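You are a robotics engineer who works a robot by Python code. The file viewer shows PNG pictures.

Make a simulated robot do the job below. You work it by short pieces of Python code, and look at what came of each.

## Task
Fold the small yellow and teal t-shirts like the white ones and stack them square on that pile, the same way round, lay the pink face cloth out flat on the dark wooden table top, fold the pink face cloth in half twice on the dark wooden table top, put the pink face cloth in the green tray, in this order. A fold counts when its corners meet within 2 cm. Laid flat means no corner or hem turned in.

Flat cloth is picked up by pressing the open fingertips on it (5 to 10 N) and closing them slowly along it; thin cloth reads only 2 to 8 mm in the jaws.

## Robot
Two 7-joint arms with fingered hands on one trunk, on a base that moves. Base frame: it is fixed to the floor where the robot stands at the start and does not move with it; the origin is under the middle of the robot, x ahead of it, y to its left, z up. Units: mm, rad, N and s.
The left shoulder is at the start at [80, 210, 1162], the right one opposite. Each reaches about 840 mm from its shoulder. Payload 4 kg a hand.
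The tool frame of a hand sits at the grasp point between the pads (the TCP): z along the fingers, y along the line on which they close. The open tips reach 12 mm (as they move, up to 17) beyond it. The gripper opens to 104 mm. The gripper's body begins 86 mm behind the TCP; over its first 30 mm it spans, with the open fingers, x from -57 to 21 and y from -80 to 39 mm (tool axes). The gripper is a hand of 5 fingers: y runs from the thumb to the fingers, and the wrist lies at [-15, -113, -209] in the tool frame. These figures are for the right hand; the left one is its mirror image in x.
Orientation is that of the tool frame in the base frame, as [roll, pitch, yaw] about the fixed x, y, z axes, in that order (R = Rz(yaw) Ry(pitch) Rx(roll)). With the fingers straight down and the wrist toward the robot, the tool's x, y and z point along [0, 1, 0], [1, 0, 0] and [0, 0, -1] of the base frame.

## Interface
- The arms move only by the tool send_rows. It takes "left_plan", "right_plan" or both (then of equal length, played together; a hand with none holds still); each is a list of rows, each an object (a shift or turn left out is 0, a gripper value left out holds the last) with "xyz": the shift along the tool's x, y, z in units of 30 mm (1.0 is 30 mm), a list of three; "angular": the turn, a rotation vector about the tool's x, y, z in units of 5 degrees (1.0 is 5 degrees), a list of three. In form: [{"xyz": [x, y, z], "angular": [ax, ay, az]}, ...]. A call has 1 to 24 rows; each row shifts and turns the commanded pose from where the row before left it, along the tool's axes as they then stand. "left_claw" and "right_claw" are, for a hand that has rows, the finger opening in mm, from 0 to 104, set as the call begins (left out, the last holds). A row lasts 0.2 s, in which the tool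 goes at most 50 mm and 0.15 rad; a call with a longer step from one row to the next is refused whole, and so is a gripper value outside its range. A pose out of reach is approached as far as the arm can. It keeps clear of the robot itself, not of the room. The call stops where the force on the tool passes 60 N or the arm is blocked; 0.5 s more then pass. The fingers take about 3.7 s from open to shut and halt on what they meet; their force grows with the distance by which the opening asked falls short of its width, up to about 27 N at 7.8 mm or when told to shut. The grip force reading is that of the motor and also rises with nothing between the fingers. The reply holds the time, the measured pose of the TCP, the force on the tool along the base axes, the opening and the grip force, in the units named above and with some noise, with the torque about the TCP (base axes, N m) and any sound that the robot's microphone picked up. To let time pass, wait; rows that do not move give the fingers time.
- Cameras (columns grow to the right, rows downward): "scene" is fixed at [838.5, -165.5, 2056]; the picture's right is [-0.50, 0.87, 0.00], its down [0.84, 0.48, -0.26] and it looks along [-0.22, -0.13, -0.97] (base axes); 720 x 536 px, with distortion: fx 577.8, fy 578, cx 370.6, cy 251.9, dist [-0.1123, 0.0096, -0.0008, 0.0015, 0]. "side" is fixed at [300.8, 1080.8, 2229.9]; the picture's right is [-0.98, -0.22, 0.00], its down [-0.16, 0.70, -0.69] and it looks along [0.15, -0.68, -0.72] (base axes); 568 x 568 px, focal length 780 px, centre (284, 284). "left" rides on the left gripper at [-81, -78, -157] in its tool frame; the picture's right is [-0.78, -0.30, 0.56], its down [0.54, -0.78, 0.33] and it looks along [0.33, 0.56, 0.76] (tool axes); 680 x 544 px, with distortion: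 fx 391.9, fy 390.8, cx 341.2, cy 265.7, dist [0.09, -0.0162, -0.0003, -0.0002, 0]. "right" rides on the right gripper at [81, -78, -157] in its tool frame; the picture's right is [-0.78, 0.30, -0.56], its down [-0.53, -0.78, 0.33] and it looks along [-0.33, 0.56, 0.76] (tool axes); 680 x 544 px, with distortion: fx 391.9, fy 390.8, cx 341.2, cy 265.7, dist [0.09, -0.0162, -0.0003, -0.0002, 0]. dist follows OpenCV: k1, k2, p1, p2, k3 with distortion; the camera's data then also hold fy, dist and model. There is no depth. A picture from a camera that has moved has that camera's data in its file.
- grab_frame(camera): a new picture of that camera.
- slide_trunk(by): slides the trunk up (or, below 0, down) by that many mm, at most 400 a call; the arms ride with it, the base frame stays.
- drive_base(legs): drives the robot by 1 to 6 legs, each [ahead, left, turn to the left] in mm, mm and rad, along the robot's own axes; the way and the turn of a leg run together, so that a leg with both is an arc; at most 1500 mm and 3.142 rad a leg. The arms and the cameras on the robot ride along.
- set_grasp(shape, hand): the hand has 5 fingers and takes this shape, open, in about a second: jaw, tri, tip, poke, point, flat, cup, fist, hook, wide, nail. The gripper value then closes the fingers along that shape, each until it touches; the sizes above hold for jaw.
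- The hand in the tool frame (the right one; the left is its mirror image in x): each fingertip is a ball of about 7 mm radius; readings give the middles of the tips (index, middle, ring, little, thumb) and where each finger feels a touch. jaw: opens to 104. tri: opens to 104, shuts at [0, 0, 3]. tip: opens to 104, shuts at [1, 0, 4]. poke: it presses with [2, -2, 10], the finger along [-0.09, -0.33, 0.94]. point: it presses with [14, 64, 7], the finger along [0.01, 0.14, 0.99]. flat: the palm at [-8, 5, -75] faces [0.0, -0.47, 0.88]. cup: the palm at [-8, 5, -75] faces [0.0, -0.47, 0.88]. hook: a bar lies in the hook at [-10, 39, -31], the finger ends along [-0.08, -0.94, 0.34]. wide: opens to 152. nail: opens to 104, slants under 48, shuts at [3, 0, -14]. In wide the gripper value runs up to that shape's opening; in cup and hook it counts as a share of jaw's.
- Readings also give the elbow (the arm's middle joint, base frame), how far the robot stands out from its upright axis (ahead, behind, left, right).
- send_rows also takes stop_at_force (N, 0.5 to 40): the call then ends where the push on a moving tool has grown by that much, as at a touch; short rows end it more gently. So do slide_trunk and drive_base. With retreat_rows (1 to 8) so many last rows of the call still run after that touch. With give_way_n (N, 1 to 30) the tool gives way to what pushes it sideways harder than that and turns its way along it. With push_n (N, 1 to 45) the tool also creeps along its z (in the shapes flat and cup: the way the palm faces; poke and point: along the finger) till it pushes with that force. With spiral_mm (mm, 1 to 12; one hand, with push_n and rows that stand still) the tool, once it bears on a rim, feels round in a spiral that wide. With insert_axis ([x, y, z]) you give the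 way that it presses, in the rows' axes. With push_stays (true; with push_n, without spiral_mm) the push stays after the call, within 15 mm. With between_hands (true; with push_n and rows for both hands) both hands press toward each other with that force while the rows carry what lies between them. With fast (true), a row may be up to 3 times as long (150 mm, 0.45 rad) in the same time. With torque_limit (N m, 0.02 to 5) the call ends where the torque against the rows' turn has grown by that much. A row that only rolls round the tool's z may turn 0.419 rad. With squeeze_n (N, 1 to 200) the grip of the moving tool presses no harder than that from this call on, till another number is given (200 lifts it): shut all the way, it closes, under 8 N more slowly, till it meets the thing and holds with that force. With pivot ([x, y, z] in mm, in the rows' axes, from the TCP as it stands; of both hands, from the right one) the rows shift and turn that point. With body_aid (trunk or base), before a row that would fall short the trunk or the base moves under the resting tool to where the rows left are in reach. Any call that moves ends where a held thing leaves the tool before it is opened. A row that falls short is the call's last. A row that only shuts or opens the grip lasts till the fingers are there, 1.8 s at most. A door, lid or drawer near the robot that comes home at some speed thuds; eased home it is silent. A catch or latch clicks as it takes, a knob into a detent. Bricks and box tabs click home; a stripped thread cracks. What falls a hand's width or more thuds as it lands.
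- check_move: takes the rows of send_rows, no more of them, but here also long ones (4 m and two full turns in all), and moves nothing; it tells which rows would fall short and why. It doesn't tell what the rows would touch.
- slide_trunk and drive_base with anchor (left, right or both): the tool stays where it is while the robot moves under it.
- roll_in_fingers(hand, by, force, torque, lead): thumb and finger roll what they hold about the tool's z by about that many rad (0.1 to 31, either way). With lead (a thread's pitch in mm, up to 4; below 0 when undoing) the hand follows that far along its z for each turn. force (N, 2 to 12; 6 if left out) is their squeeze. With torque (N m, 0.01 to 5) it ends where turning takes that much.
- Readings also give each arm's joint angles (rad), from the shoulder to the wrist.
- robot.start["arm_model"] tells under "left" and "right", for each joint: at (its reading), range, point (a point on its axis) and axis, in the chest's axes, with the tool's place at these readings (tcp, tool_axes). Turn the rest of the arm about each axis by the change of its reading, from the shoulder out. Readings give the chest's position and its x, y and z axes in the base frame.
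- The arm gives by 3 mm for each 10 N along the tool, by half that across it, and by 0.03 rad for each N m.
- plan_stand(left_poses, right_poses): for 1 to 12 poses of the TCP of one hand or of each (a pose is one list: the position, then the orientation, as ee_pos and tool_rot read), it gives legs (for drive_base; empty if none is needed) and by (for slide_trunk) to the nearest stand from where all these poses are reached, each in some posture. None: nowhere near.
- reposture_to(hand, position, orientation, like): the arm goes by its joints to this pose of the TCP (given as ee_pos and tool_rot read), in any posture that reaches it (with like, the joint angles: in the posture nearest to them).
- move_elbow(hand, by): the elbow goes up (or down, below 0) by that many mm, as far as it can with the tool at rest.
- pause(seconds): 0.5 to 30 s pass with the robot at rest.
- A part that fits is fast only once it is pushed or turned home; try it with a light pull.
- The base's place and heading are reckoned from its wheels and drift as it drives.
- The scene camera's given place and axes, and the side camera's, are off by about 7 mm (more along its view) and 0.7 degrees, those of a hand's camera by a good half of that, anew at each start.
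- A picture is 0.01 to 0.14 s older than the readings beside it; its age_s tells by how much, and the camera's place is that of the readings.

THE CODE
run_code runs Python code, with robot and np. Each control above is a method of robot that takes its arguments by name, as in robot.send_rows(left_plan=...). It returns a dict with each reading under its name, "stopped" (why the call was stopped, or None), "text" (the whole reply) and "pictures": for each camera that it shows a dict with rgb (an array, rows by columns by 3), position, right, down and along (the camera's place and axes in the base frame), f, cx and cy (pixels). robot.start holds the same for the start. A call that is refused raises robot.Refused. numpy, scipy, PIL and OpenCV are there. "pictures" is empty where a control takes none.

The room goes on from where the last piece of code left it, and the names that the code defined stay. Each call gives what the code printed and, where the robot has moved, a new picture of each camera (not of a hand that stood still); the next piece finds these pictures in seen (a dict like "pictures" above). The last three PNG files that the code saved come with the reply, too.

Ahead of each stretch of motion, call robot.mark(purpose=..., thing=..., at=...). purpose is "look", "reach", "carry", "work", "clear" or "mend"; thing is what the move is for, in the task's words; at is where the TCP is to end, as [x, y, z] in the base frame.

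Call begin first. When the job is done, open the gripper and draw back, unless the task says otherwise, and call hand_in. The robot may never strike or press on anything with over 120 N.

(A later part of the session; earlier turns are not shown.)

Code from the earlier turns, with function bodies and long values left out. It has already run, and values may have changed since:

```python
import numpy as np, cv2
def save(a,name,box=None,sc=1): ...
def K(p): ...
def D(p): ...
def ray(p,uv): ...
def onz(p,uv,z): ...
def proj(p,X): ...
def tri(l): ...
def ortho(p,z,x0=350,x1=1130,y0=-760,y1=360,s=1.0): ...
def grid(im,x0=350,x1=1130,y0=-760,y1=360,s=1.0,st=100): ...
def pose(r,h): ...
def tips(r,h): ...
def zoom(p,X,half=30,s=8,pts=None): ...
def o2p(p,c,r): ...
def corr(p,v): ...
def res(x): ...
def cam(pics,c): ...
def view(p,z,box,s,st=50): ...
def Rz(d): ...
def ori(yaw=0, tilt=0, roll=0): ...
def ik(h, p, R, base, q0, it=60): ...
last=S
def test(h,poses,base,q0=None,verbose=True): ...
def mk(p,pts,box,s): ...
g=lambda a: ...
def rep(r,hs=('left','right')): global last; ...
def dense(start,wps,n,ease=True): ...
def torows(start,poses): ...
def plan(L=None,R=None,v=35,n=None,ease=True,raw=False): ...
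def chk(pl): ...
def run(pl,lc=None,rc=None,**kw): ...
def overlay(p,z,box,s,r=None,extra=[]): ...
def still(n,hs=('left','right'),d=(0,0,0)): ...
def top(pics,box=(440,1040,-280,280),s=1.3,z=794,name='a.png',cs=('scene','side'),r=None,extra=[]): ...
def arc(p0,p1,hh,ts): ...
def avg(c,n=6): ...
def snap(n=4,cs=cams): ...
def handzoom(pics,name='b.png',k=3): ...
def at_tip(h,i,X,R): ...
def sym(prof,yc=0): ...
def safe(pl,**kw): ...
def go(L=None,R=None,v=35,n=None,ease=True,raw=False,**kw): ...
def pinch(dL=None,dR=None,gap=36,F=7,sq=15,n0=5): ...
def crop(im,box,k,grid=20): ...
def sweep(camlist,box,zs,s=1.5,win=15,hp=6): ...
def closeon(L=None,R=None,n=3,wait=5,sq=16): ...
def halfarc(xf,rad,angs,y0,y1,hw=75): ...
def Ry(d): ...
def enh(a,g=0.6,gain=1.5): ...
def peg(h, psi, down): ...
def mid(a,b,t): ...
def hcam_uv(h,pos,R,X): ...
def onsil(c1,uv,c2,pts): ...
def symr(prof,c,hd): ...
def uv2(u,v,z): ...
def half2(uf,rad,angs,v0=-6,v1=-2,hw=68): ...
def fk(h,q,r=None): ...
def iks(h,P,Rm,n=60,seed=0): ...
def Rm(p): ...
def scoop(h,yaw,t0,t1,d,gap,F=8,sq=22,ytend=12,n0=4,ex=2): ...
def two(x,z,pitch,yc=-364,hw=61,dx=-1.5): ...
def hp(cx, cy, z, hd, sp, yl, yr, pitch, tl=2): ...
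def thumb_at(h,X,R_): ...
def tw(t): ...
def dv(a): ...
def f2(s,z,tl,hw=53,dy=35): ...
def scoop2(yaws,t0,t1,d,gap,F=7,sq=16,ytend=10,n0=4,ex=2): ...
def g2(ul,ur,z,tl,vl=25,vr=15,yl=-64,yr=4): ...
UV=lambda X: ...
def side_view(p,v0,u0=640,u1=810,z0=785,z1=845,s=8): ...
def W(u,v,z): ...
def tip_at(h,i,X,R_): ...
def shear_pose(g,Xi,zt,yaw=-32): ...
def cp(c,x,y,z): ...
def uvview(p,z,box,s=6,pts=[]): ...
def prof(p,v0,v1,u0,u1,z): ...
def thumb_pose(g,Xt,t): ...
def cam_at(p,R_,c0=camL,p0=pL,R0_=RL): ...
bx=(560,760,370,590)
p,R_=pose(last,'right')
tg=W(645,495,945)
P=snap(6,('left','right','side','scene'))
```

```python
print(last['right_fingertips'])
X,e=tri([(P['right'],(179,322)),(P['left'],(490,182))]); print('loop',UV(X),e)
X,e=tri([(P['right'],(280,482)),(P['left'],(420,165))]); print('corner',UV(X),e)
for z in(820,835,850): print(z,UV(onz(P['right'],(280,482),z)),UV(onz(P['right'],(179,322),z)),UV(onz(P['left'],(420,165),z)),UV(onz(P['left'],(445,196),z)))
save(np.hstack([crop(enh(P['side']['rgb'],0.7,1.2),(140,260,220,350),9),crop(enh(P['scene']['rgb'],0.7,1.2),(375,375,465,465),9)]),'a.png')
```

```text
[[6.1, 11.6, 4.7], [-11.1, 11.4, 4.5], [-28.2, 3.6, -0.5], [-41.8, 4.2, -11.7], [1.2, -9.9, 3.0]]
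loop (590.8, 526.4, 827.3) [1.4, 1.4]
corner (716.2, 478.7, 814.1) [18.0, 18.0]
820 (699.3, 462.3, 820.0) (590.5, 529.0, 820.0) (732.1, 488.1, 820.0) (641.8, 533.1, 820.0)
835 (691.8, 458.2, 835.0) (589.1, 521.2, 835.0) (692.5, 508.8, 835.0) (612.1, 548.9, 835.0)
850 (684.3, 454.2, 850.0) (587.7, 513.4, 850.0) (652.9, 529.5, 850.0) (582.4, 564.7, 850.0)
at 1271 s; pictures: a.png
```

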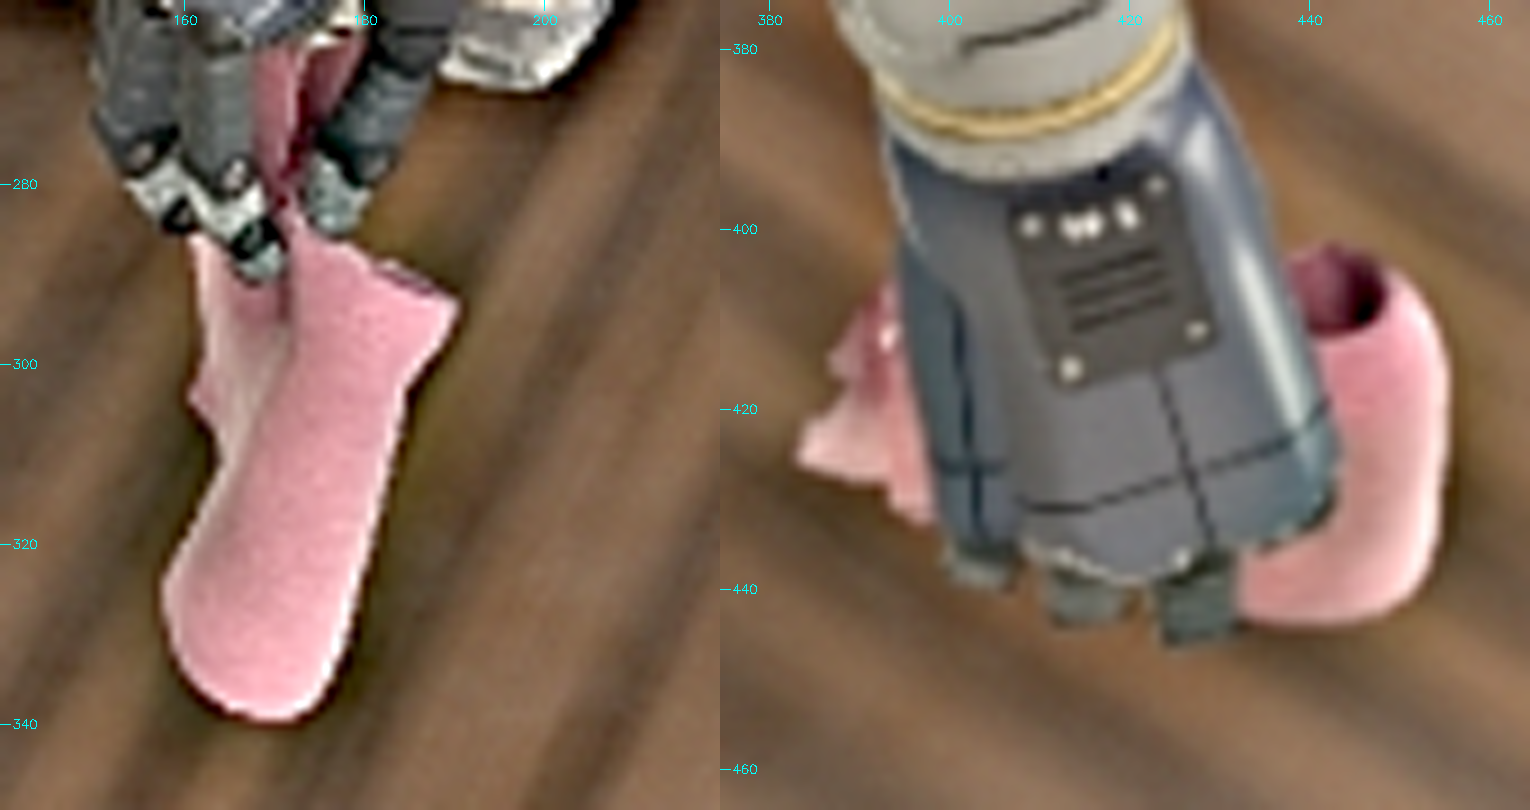

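```python
ws=[(W(672,522,950),ori(48,30,20))]
rest=[(W(670,518,928),ori(48,32,21)),(W(660,492,900),ori(48,32,20)),(W(648,462,868),ori(48,32,13)),(W(640,435,838),ori(48,32,5)),(W(636,412,814),ori(48,32,0))]
print(robot.check_move(**plan(R=ws+rest))['text'][:300])
robot.mark(purpose='work',thing='pink face cloth',at=rest[-1][0].round().tolist())
go(R=ws,n=7)
P=snap(3,('left','right','side','scene'))
save(np.hstack([crop(enh(P['left']['rgb'],0.6,1.3),(300,0,600,260),3),crop(enh(P['right']['rgb'],0.6,1.2),(170,270,470,530),3)]),'a.png')
```

```text
every row is in reach
right fingertips at the last pose, as now bent (base frame): [[751.0, -107.0, 815.0], [764.0, -118.0, 817.0], [772.0, -136.0, 817.0], [778.0, -149.0, 827.0], [743.0, -124.0, 807.0]]
t 1273.7 stopped None base [276.4, -98.1, 0.006] chest 1272.9
  r [848.3, -61.6, 950.9] [149. -17. 148.] F [-1.8, 2.0, -1.9] gap 2.7 gf 16.0 el [512.0, -396.0, 1032.0]
  >> right joints allow a turn about the tool's z of: [3.316, -1.222]
at 1274 s; pictures: scene, right, side, a.png
```

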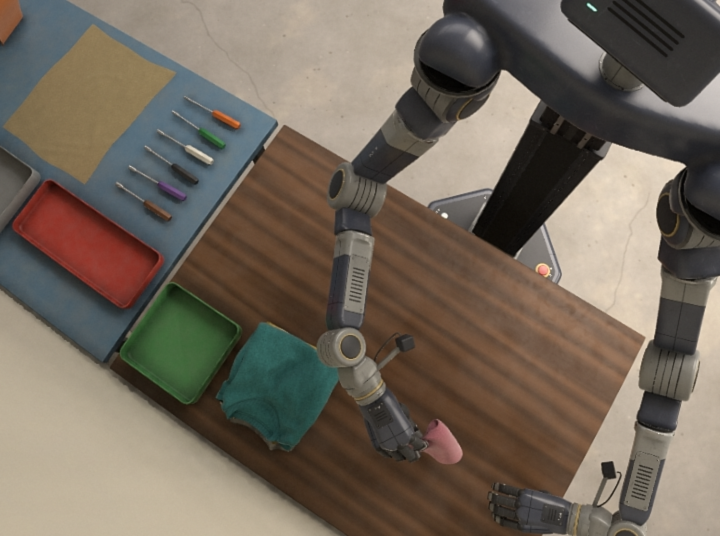

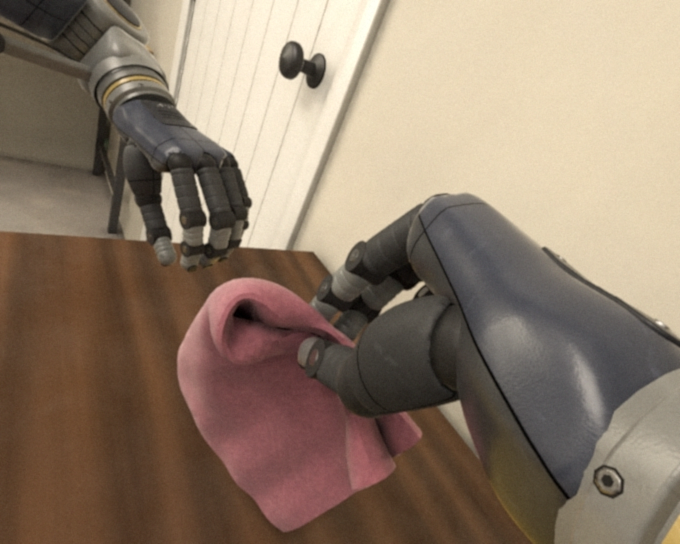

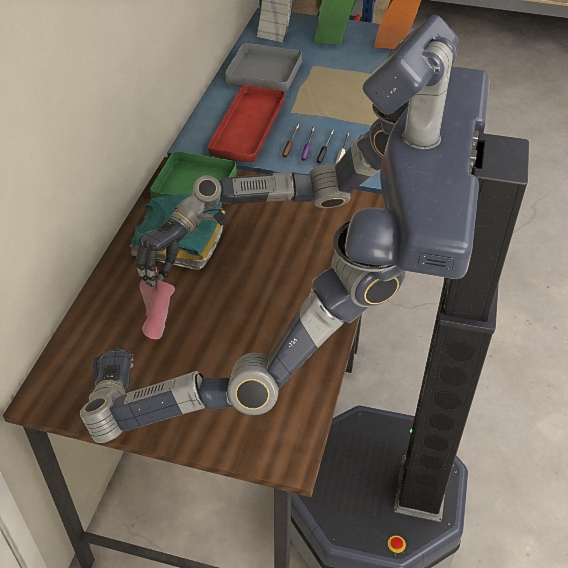

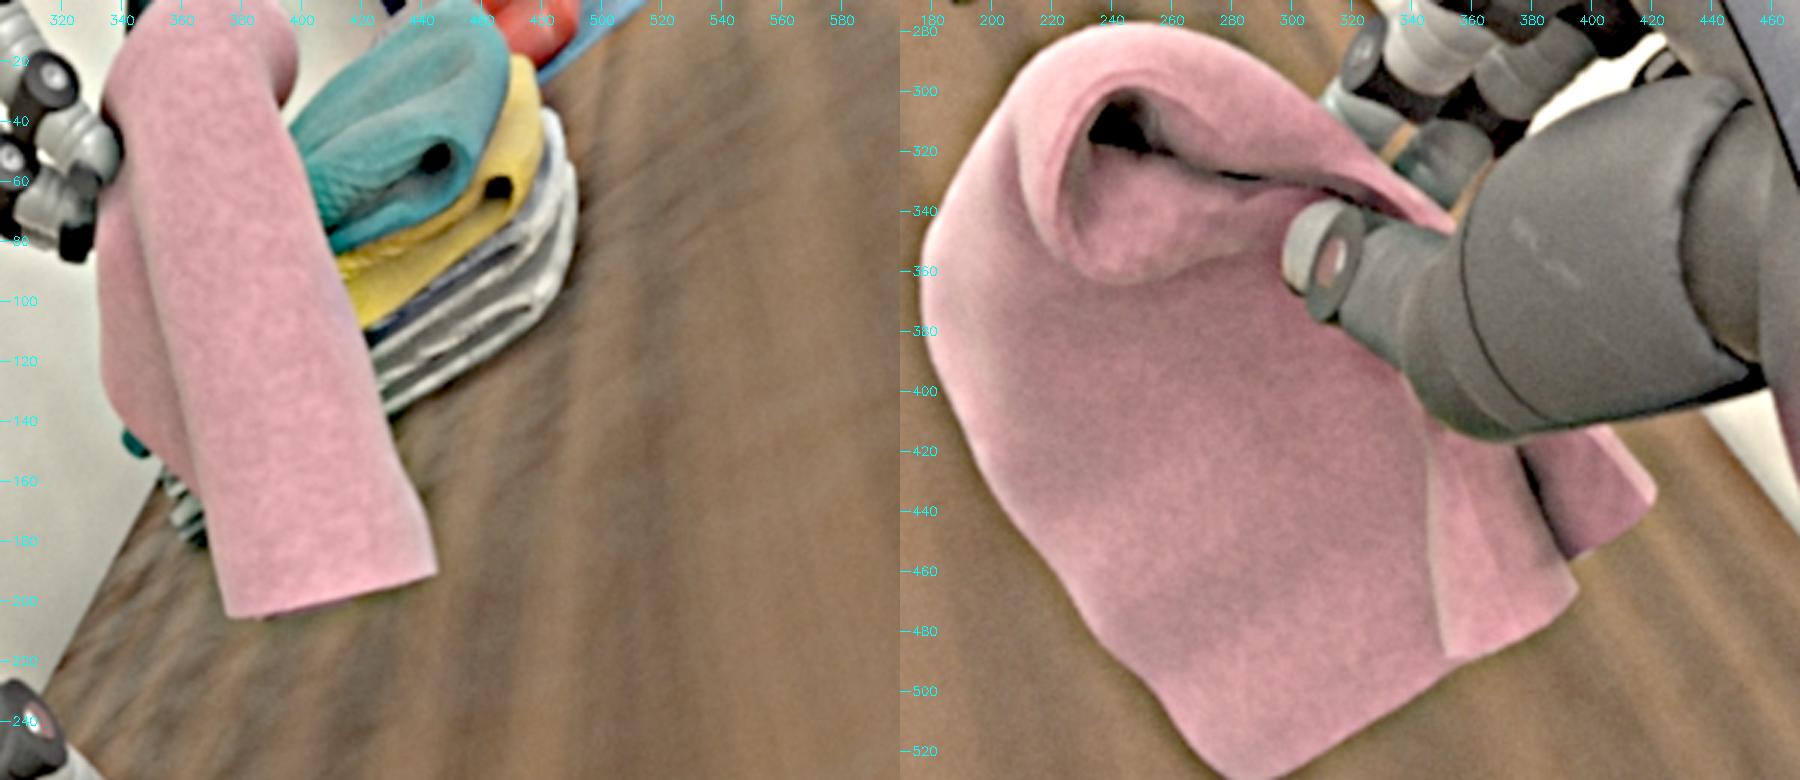

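```python
p,R_=pose(last,'right'); print(UV(p),UV(P['right']['position']))
for z in(805,815,825,835): 
    X=onz(P['right'],(285,532),z); print(z,UV(X),np.linalg.norm(X-p).round(),UV(onz(P['right'],(178,365),z+25)), proj(P['left'],X).round(),proj(cam(P,'side'),X).round())
save(crop(enh(P['side']['rgb'],0.7,1.2),(120,260,200,350),9),'a.png')
```

```text
(671.6, 521.8, 950.9) (649.0, 367.6, 1064.5)
805 (695.7, 516.1, 805.0) 148.0 (583.9, 581.0, 830.0) [[430. 195.]] [[160. 318.]]
815 (693.9, 510.4, 815.0) 138.0 (586.7, 571.9, 840.0) [[430. 183.]] [[162. 315.]]
825 (692.1, 504.7, 825.0) 129.0 (589.4, 562.8, 850.0) [[429. 170.]] [[164. 311.]]
835 (690.3, 498.9, 835.0) 120.0 (592.2, 553.7, 860.0) [[428. 157.]] [[166. 308.]]
at 1274 s; pictures: a.png
```

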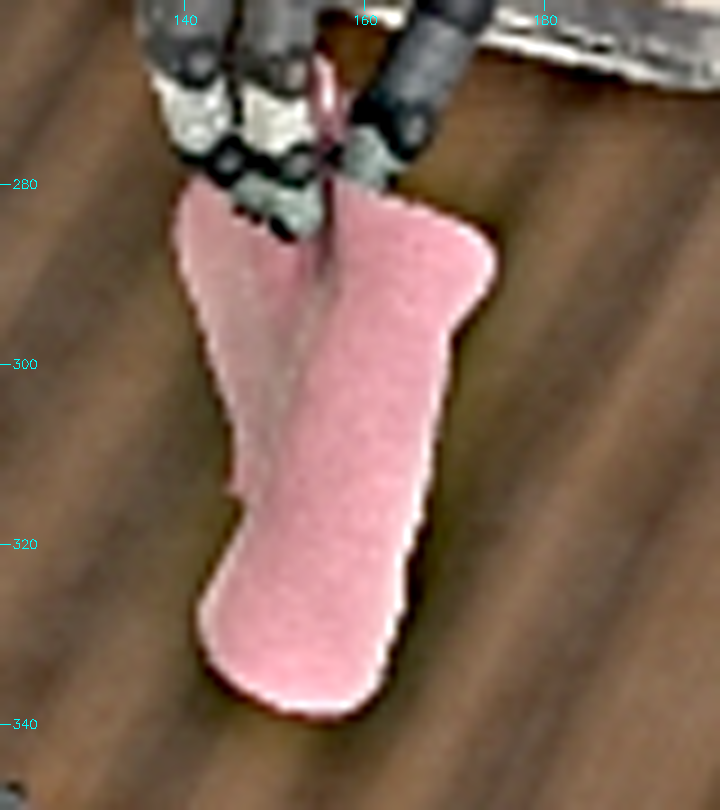

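```python
go(R=[(W(671,520,933),ori(48,32,21)),(W(663,503,922),ori(48,33,21)),(W(653,483,902),ori(48,33,20))],n=7)
P=snap(3,('left','right','side','scene'))
save(np.hstack([crop(enh(P['left']['rgb'],0.6,1.3),(300,0,600,260),3),crop(enh(P['right']['rgb'],0.6,1.2),(130,240,430,500),3)]),'a.png')
```

```text
t 1275.8 stopped None base [276.4, -98.1, 0.006] chest 1273.4
  r [808.3, -77.4, 901.6] [145. -17. 149.] F [-0.9, 1.3, -0.5] gap 2.7 gf 16.2 el [453.0, -386.0, 1000.0]
  >> right joints allow a turn about the tool's z of: [3.84, -2.094]
at 1276 s; pictures: scene, right, side, a.png
```

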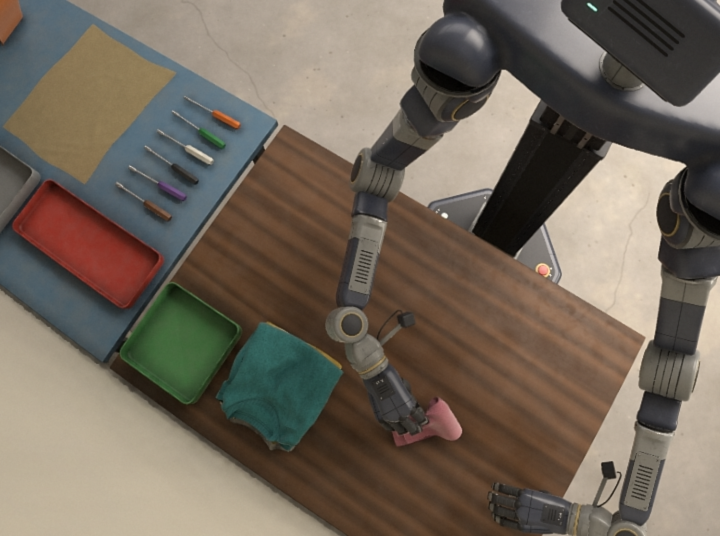

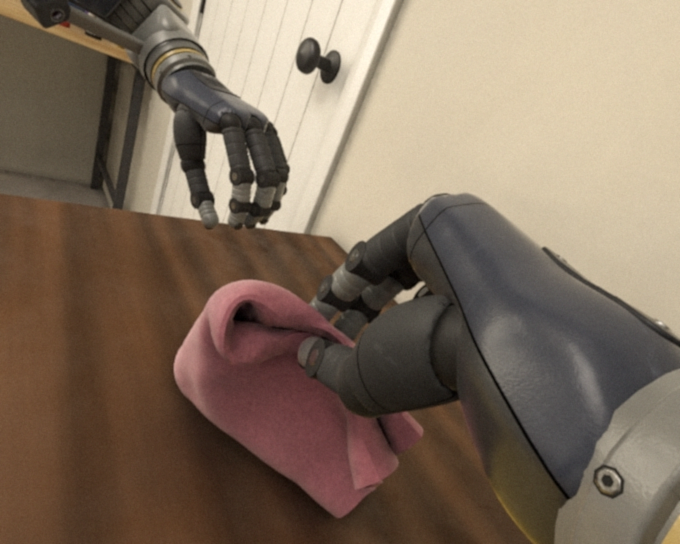

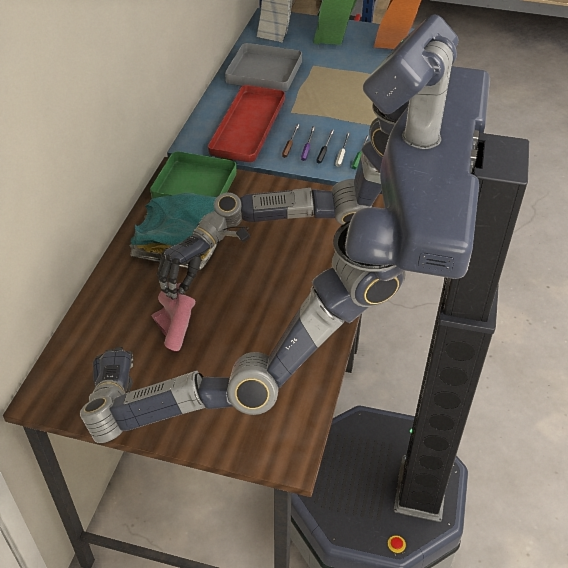

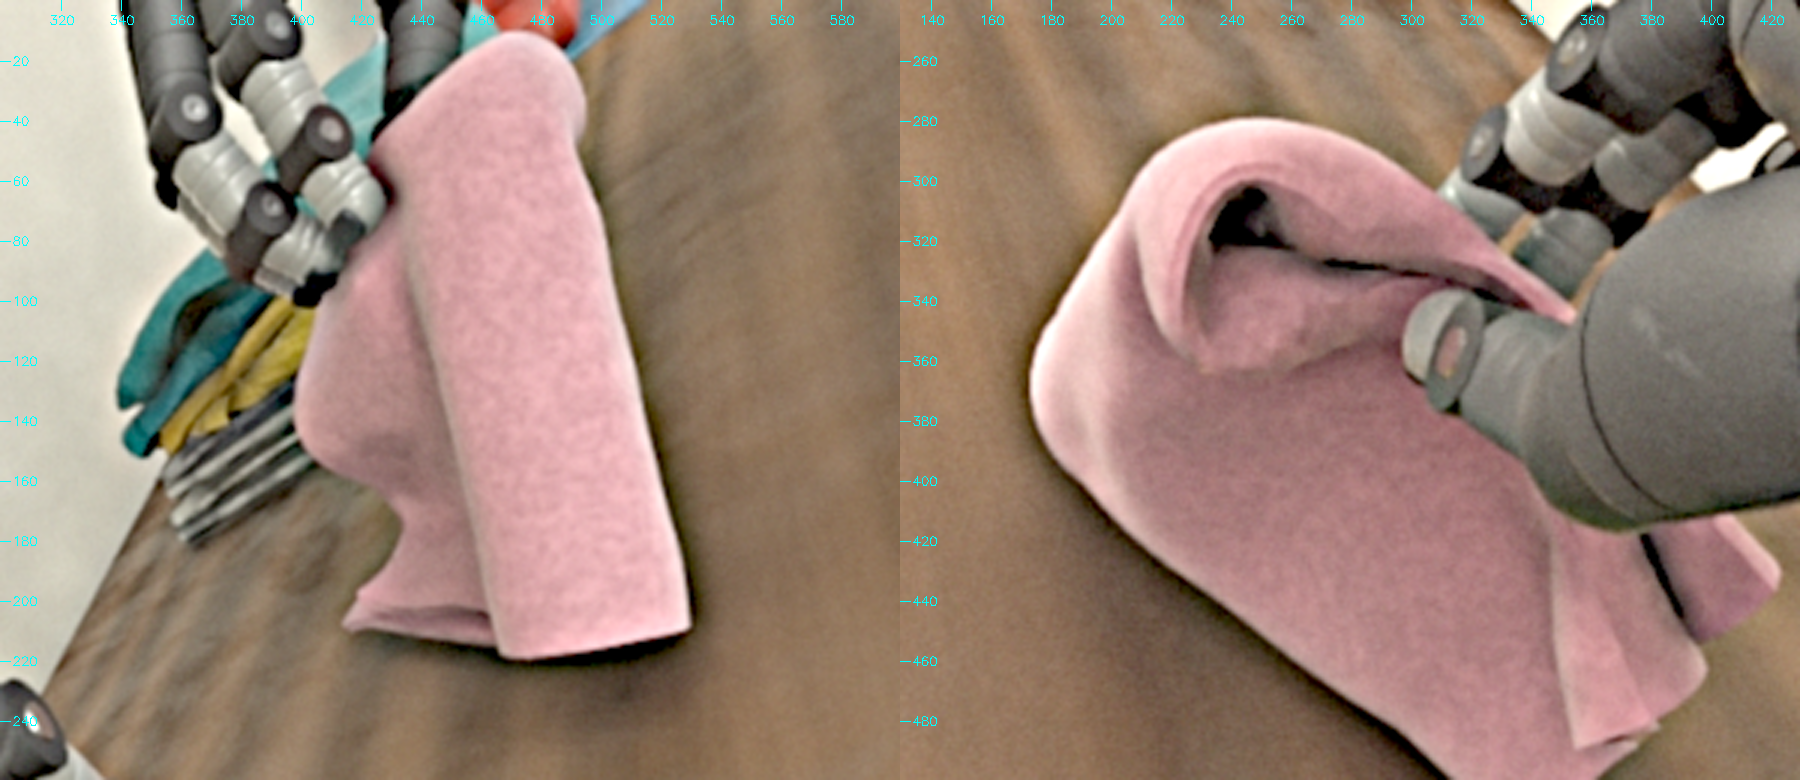

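```python
print(UV(onz(P['right'],(338,517),797)),UV(onz(P['right'],(178,385),800)),UV(onz(P['left'],(414,208),798)),UV(onz(P['left'],(418,197),808)))
go(R=[(W(646,460,872),ori(48,33,13)),(W(640,434,842),ori(48,32,5)),(W(637,412,822),ori(48,31,0))],n=9)
P=snap(4,('left','right','side','scene'))
S=cam(P,'scene')
save(np.hstack([crop(enh(P['left']['rgb'],0.6,1.3),(370,40,670,270),3),uvview(S,808,(560,760,390,590),3.45)[:690]]),'a.png')
```

```text
(695.4, 477.1, 797.0) (577.1, 519.5, 800.0) (717.0, 527.9, 798.0) (706.2, 522.5, 808.0)
t 1278.5 stopped None base [276.4, -98.1, 0.006] chest 1273.4
  r [749.9, -120.3, 821.4] [149.   0. 138.] F [-0.6, 1.8, -3.1] gap 2.7 gf 15.9 el [324.0, -297.0, 975.0]
  >> right joints allow a turn about the tool's z of: [1.571, -4.712]
at 1278 s; pictures: scene, right, side, a.png
```

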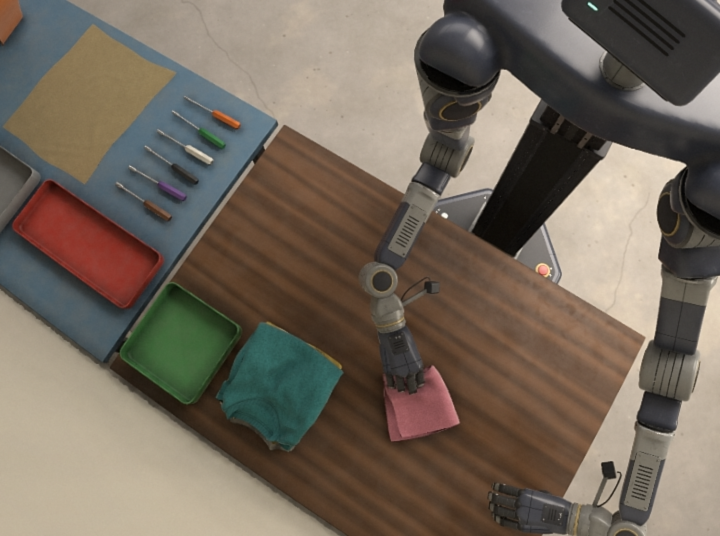

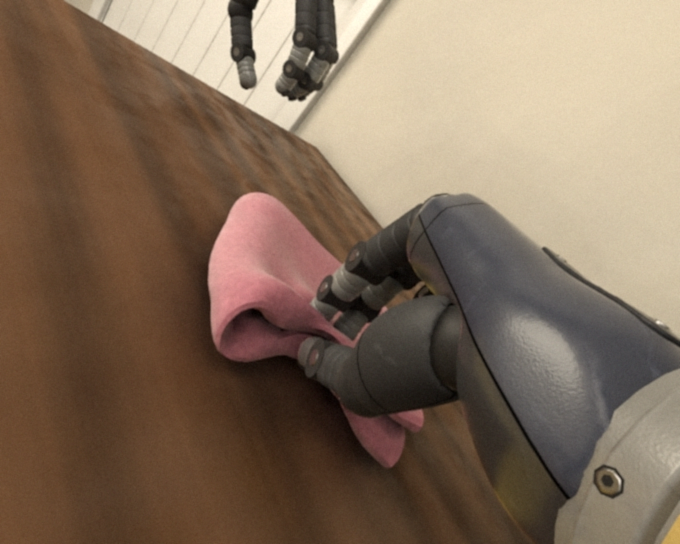

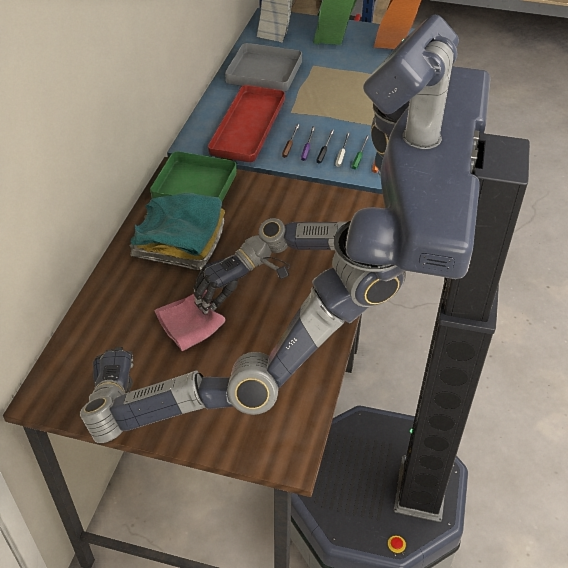

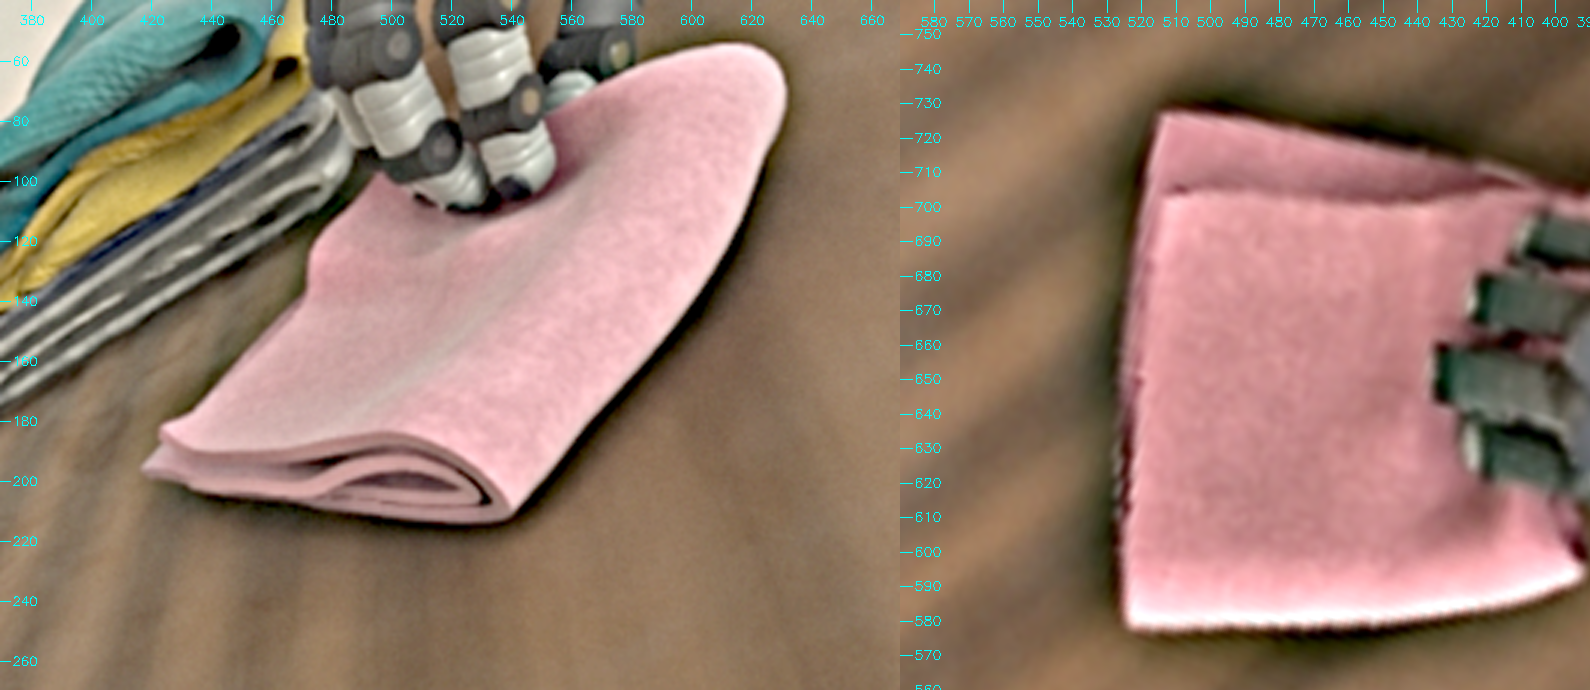

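```python
P=snap(12,('left',))
save(crop(enh(P['left']['rgb'],0.6,1.3),(405,165,555,225),10,10),'a.png')
print(UV(P['left']['position']))
for nm,a,zs in[('3rd',(416.5,196),(803,806,809)),('4th',(423,182),(813,816,819)),('1st',(433,202.5),(792,794,796))]:
    print(nm,[UV(onz(P['left'],a,z)) for z in zs])
```

```text
(371.5, 676.7, 956.6)
3rd [(722.1, 515.7, 803.0), (715.3, 518.9, 806.0), (708.4, 522.0, 809.0)]
4th [(711.7, 506.5, 813.0), (704.6, 510.0, 816.0), (697.4, 513.6, 819.0)]
1st [(706.6, 513.0, 792.0), (702.5, 515.0, 794.0), (698.4, 517.0, 796.0)]
at 1278 s; pictures: a.png
```

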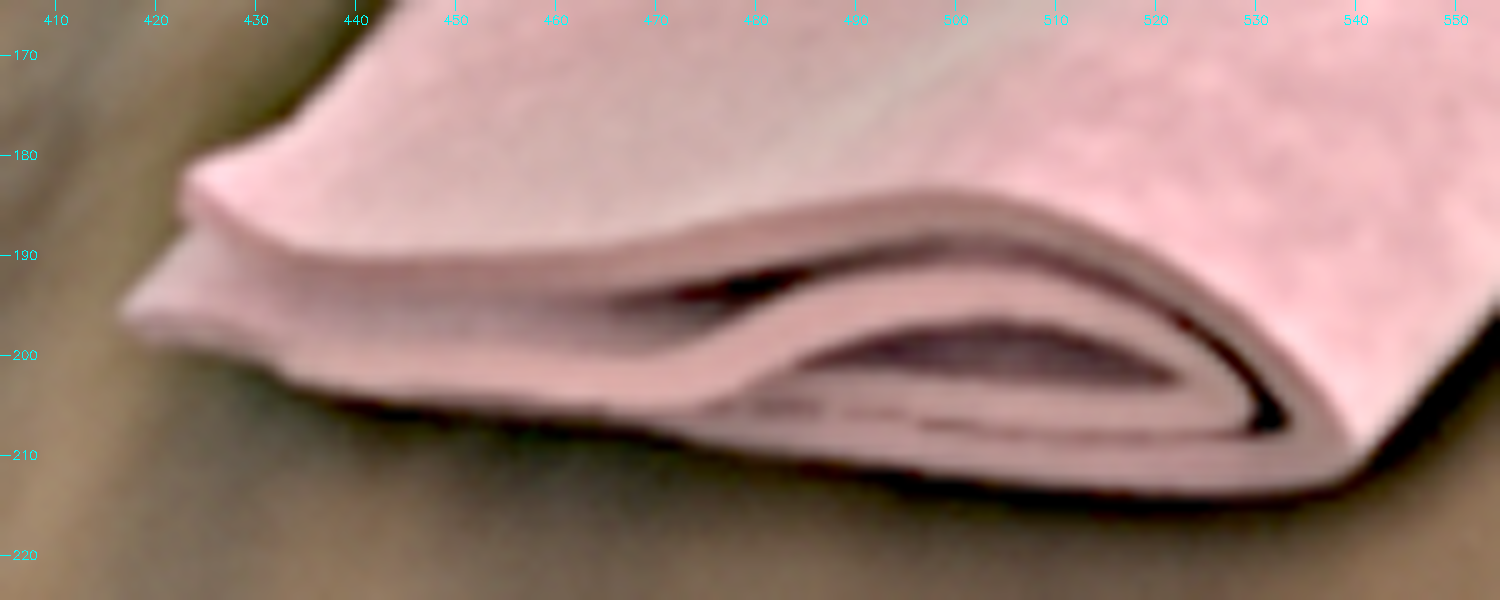

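```python
R_=ori(-42,-15)
t_=np.array([1,-(29/2+8.5),2.8])
hov=(W(686,511,840)-R_@t_,R_)
pl=plan(L=[((865,20,872),ori(-54,6)),hov]); print(robot.check_move(**pl)['text'][:300])
robot.mark(purpose='reach',thing='pink face cloth',at=hov[0].round().tolist())
safe(pl,lc=29)
P=snap(6,('left',))
box=(640,750,440,550)
save(np.hstack([uvview(P['left'],z,box,6,tips(last,'left')[[0,1,4]]) for z in(804,817)]),'a.png')
print([UV(t) for t in tips(last,'left')],UV(P['left']['position']))
```

```text
every row is in reach
left fingertips at the last pose, as now bent (base frame): [[877.0, -114.0, 829.0], [888.0, -101.0, 829.0], [900.0, -89.0, 832.0], [914.0, -81.0, 844.0], [852.0, -83.0, 840.0]]
t 1280.7 stopped None base [276.4, -98.1, 0.006] chest 1273.7
  l [867.5, -96.9, 837.4] [-165.   -0.   48.] F [-0.1, 0.3, -0.2] gap 30.3 gf 0.0 el [590.0, 126.0, 1090.0]
  >> left joints allow a turn about the tool's z of: [0.524, -1.396]
[(730.2, 502.6, 827.5), (729.9, 519.7, 828.2), (730.2, 536.6, 830.7), (735.6, 550.7, 843.1), (686.7, 508.1, 840.0)] (675.2, 426.7, 1009.6)
at 1281 s; pictures: scene, left, side, a.png
```

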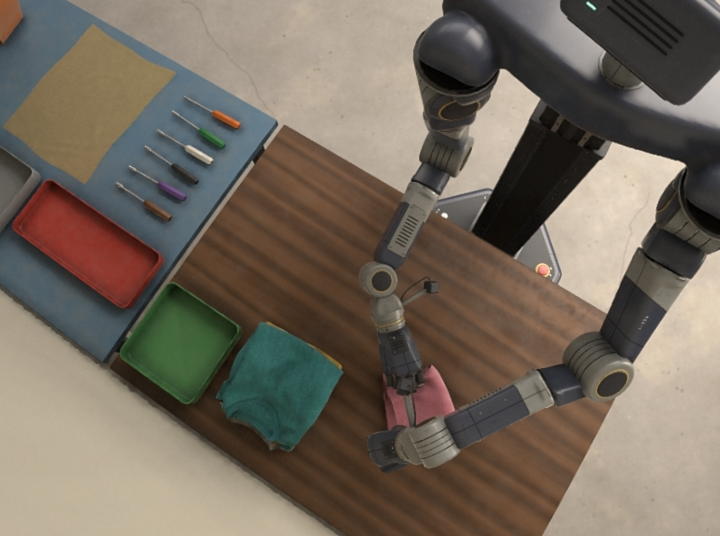

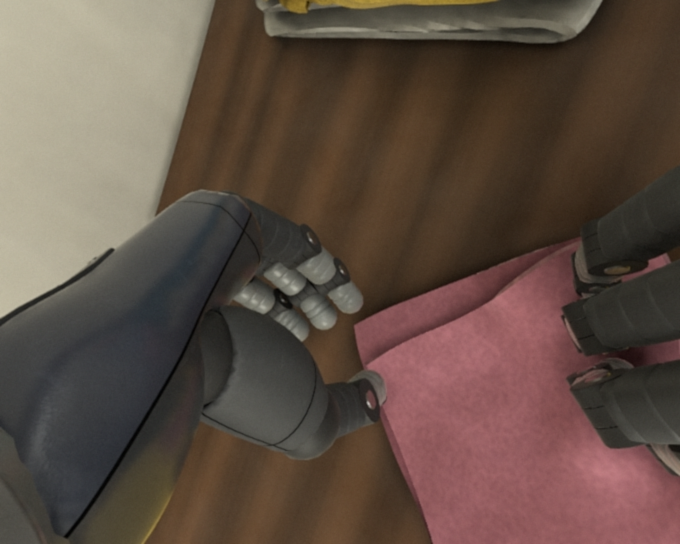

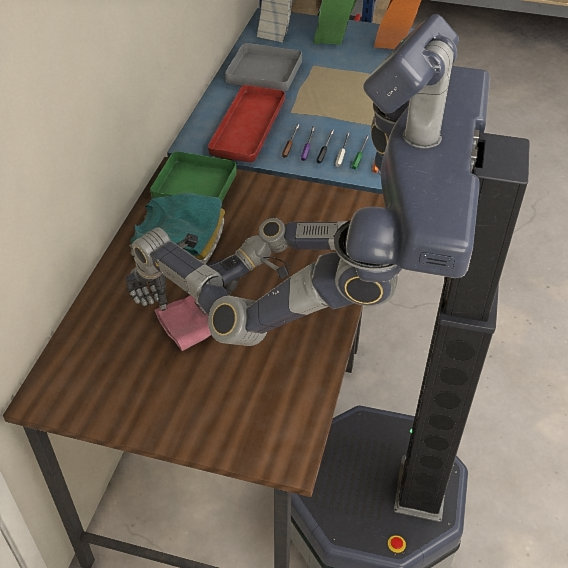

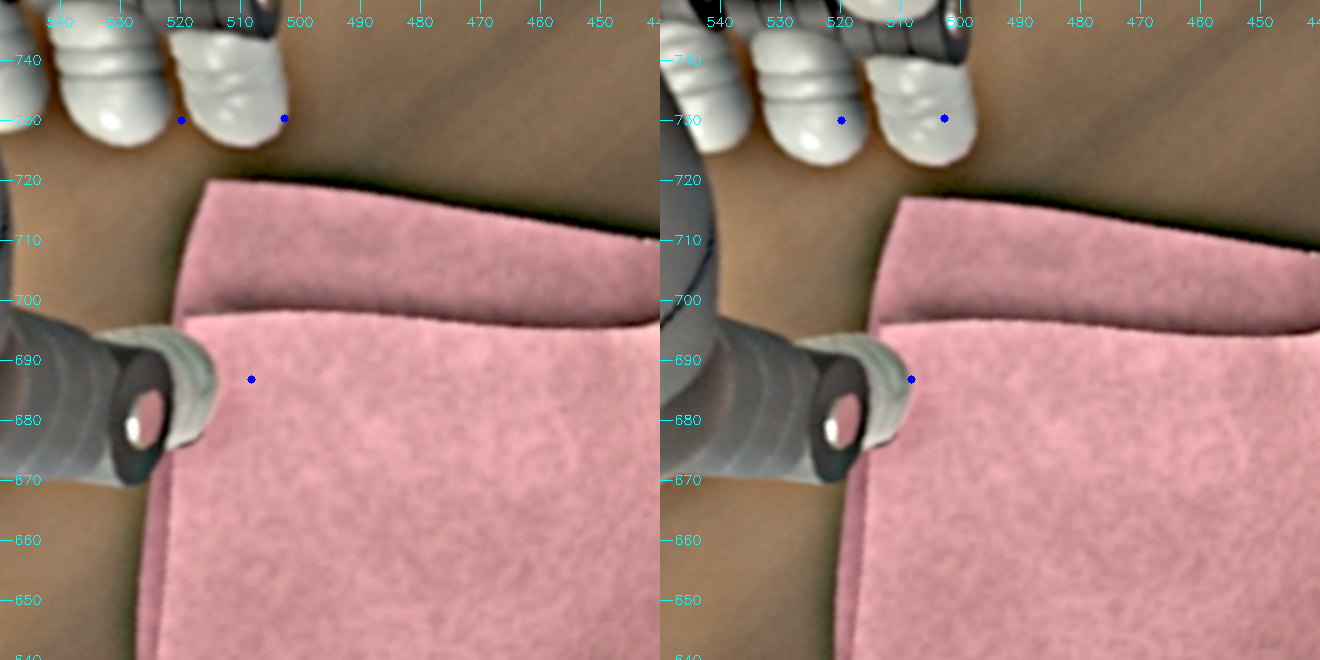

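```python
Cs=cam_at(np.array([850.8,140.6,858.6]),ori(-72,30))
print(UV(Cs['position']))
for v,u in[(515,720),(505,719.7),(495,718.7),(485,717.3)]:
    for z in(802,805,808):
        X=onz(P['left'],proj(P['left'],W(u,v,804))[0],z); print(v,z,proj(Cs,X).round(1),end=' | ')
    print()
Pr=snap(6,('right','side'))
print(proj(Pr['right'],W(720,515,804)))
```

```text
(371.1, 676.4, 956.3)
515 802 [[417.1 196.8]] | 515 805 [[416.7 193.7]] | 515 808 [[416.2 190.6]] | 
505 802 [[423.9 189.9]] | 505 805 [[423.3 186.9]] | 505 808 [[422.8 183.9]] | 
495 802 [[431. 183.]] | 495 805 [[430.4 180.1]] | 495 808 [[429.8 177.1]] | 
485 802 [[438.4 176.1]] | 485 805 [[437.7 173.2]] | 485 808 [[437.1 170.3]] | 
[[402.0354035 316.0739102]]
at 1281 s; pictures: none, as the robot has not moved
```

```python
YW=-35
def two_tip(g,Xi,zt,yaw=YW):
    return shear_pose(g,Xi,zt,yaw)
Xi=W(728.5,498,798.6)
a,t=two_tip(30.3,Xi,819); print(t,UV(a[0]+a[1]@np.array(last['left_fingertips'][4])),UV(a[0]+a[1]@np.array(last['left_fingertips'][1])))
pl=plan(L=[a],n=6); print(robot.check_move(**pl)['text'][:150])
robot.mark(purpose='work',thing='pink face cloth',at=a[0].round().tolist())
safe(pl)
print([UV(t) for t in tips(last,'left')])
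b,t=two_tip(23,W(721,497,800.5),818.5); print(t)
pl=plan(L=[b],n=2,ease=False); pl['left_plan']+=[{'xyz':[0,0,0]}]
run(pl,lc=last['left_finger_gap']-6,squeeze_n=2)
P=snap(6,('left',))
save(np.hstack([uvview(P['left'],z,box,6,tips(last,'left')[[0,1,4]]) for z in(804,815)]),'a.png')
print([UV(t) for t in tips(last,'left')],UV(P['left']['position']))
```

```text
-25.09999999999979 (688.4, 499.3, 818.1) (727.2, 515.7, 798.9)
every row is in reach
left fingertips at the last pose, as now bent (base frame): [[875.0, -118.0, 799.0], [885.0, -104.0, 799.0], [896.0, -90.0, 802.
t 1282.5 stopped None base [276.4, -98.1, 0.006] chest 1273.7
  l [864.2, -102.1, 811.9] [-155.    0.   55.] F [0.9, 0.9, 1.3] gap 30.3 gf 0.0 el [607.0, 71.0, 1119.0]
  >> left joints allow a turn about the tool's z of: [0.175, -0.873]
[(729.8, 498.6, 798.7), (727.7, 515.6, 799.3), (726.5, 532.5, 801.6), (732.1, 547.4, 812.8), (688.7, 499.5, 818.3)]
-26.299999999999805
t 1283.5 stopped None base [276.4, -98.1, 0.006] chest 1273.7
  l [860.3, -99.8, 811.3] [-153.   -0.   55.] F [0.6, 0.6, 0.1] gap 23.4 gf 1.3 el [608.0, 67.0, 1121.0]
  >> left joints allow a turn about the tool's z of: [0.175, -0.698]
[(722.4, 497.0, 799.6), (720.1, 514.9, 799.5), (714.0, 530.7, 804.8), (720.2, 545.8, 814.6), (687.3, 499.2, 816.8)] (717.1, 420.1, 986.8)
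at 1283 s; pictures: scene, left, side, a.png
```

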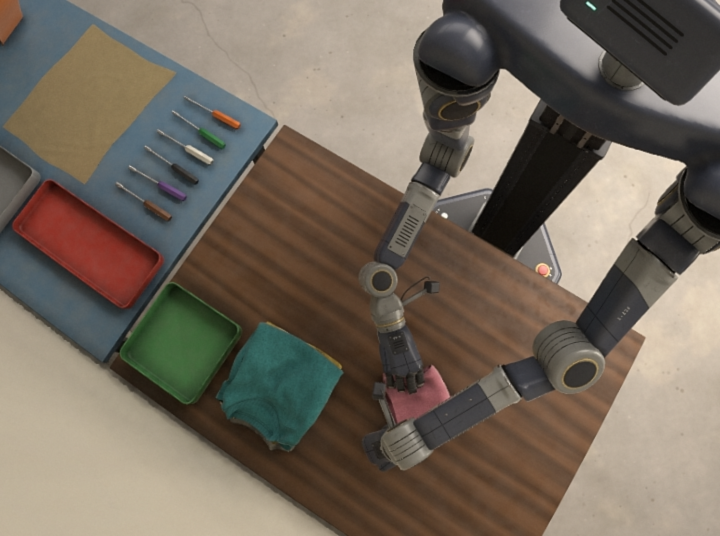

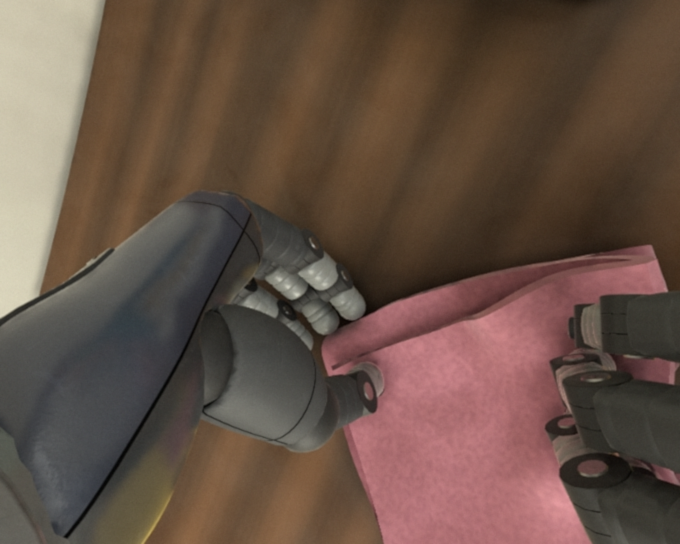

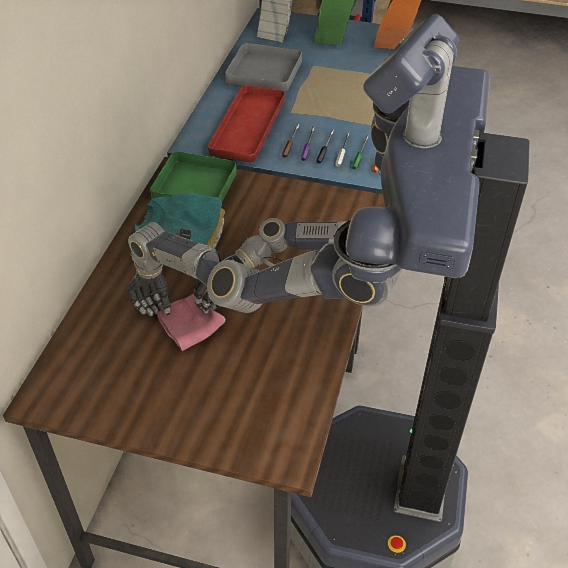

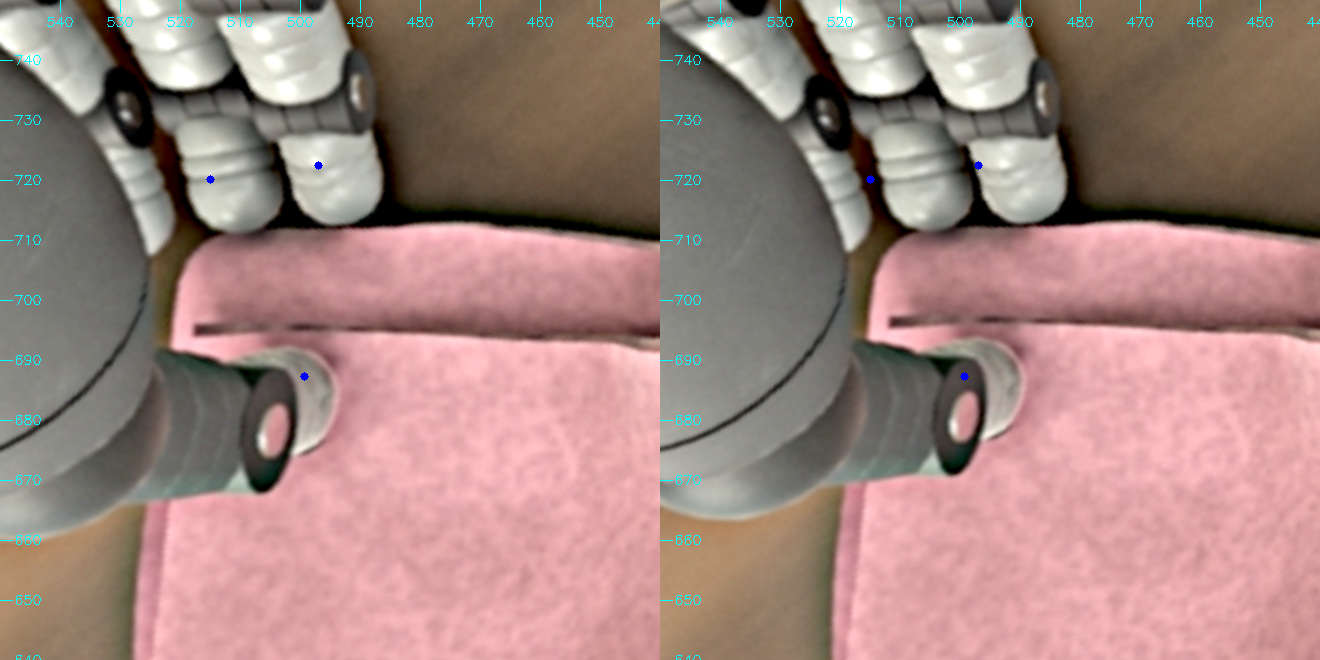

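```python
def thumb_pose(g,Xt,t,yaw=YW):
    R_=ori(yaw,t); return (Xt-R_@np.array([1,-(g/2+8.0),2.8]),R_)
pl=plan(L=[thumb_pose(20,W(687.5,499.3,813),-18.5),thumb_pose(18,W(687.5,499.3,811),-11),thumb_pose(17.5,W(687.5,499.3,810.7),-3.5)],raw=True)
run(pl,lc=last['left_finger_gap']-5,squeeze_n=3)
P=snap(6,('left',))
save(np.hstack([uvview(P['left'],z,box,6,tips(last,'left')[[0,1,4]]) for z in(804,815)]),'a.png')
print([UV(t) for t in tips(last,'left')],UV(P['left']['position']))
```

```text
t 1284.6 stopped None base [276.4, -98.1, 0.006] chest 1274.1
  l [857.9, -99.3, 813.3] [-177.    0.   55.] F [0.8, 1.0, 1.4] gap 17.4 gf 1.4 el [548.0, 158.0, 1050.0]
  >> left joints allow a turn about the tool's z of: [0.873, -1.571]
[(718.6, 495.8, 809.3), (718.1, 513.5, 808.1), (711.8, 527.5, 811.2), (711.1, 543.1, 824.2), (688.9, 498.5, 812.8)] (646.6, 411.6, 975.5)
at 1285 s; pictures: scene, left, side, a.png
```

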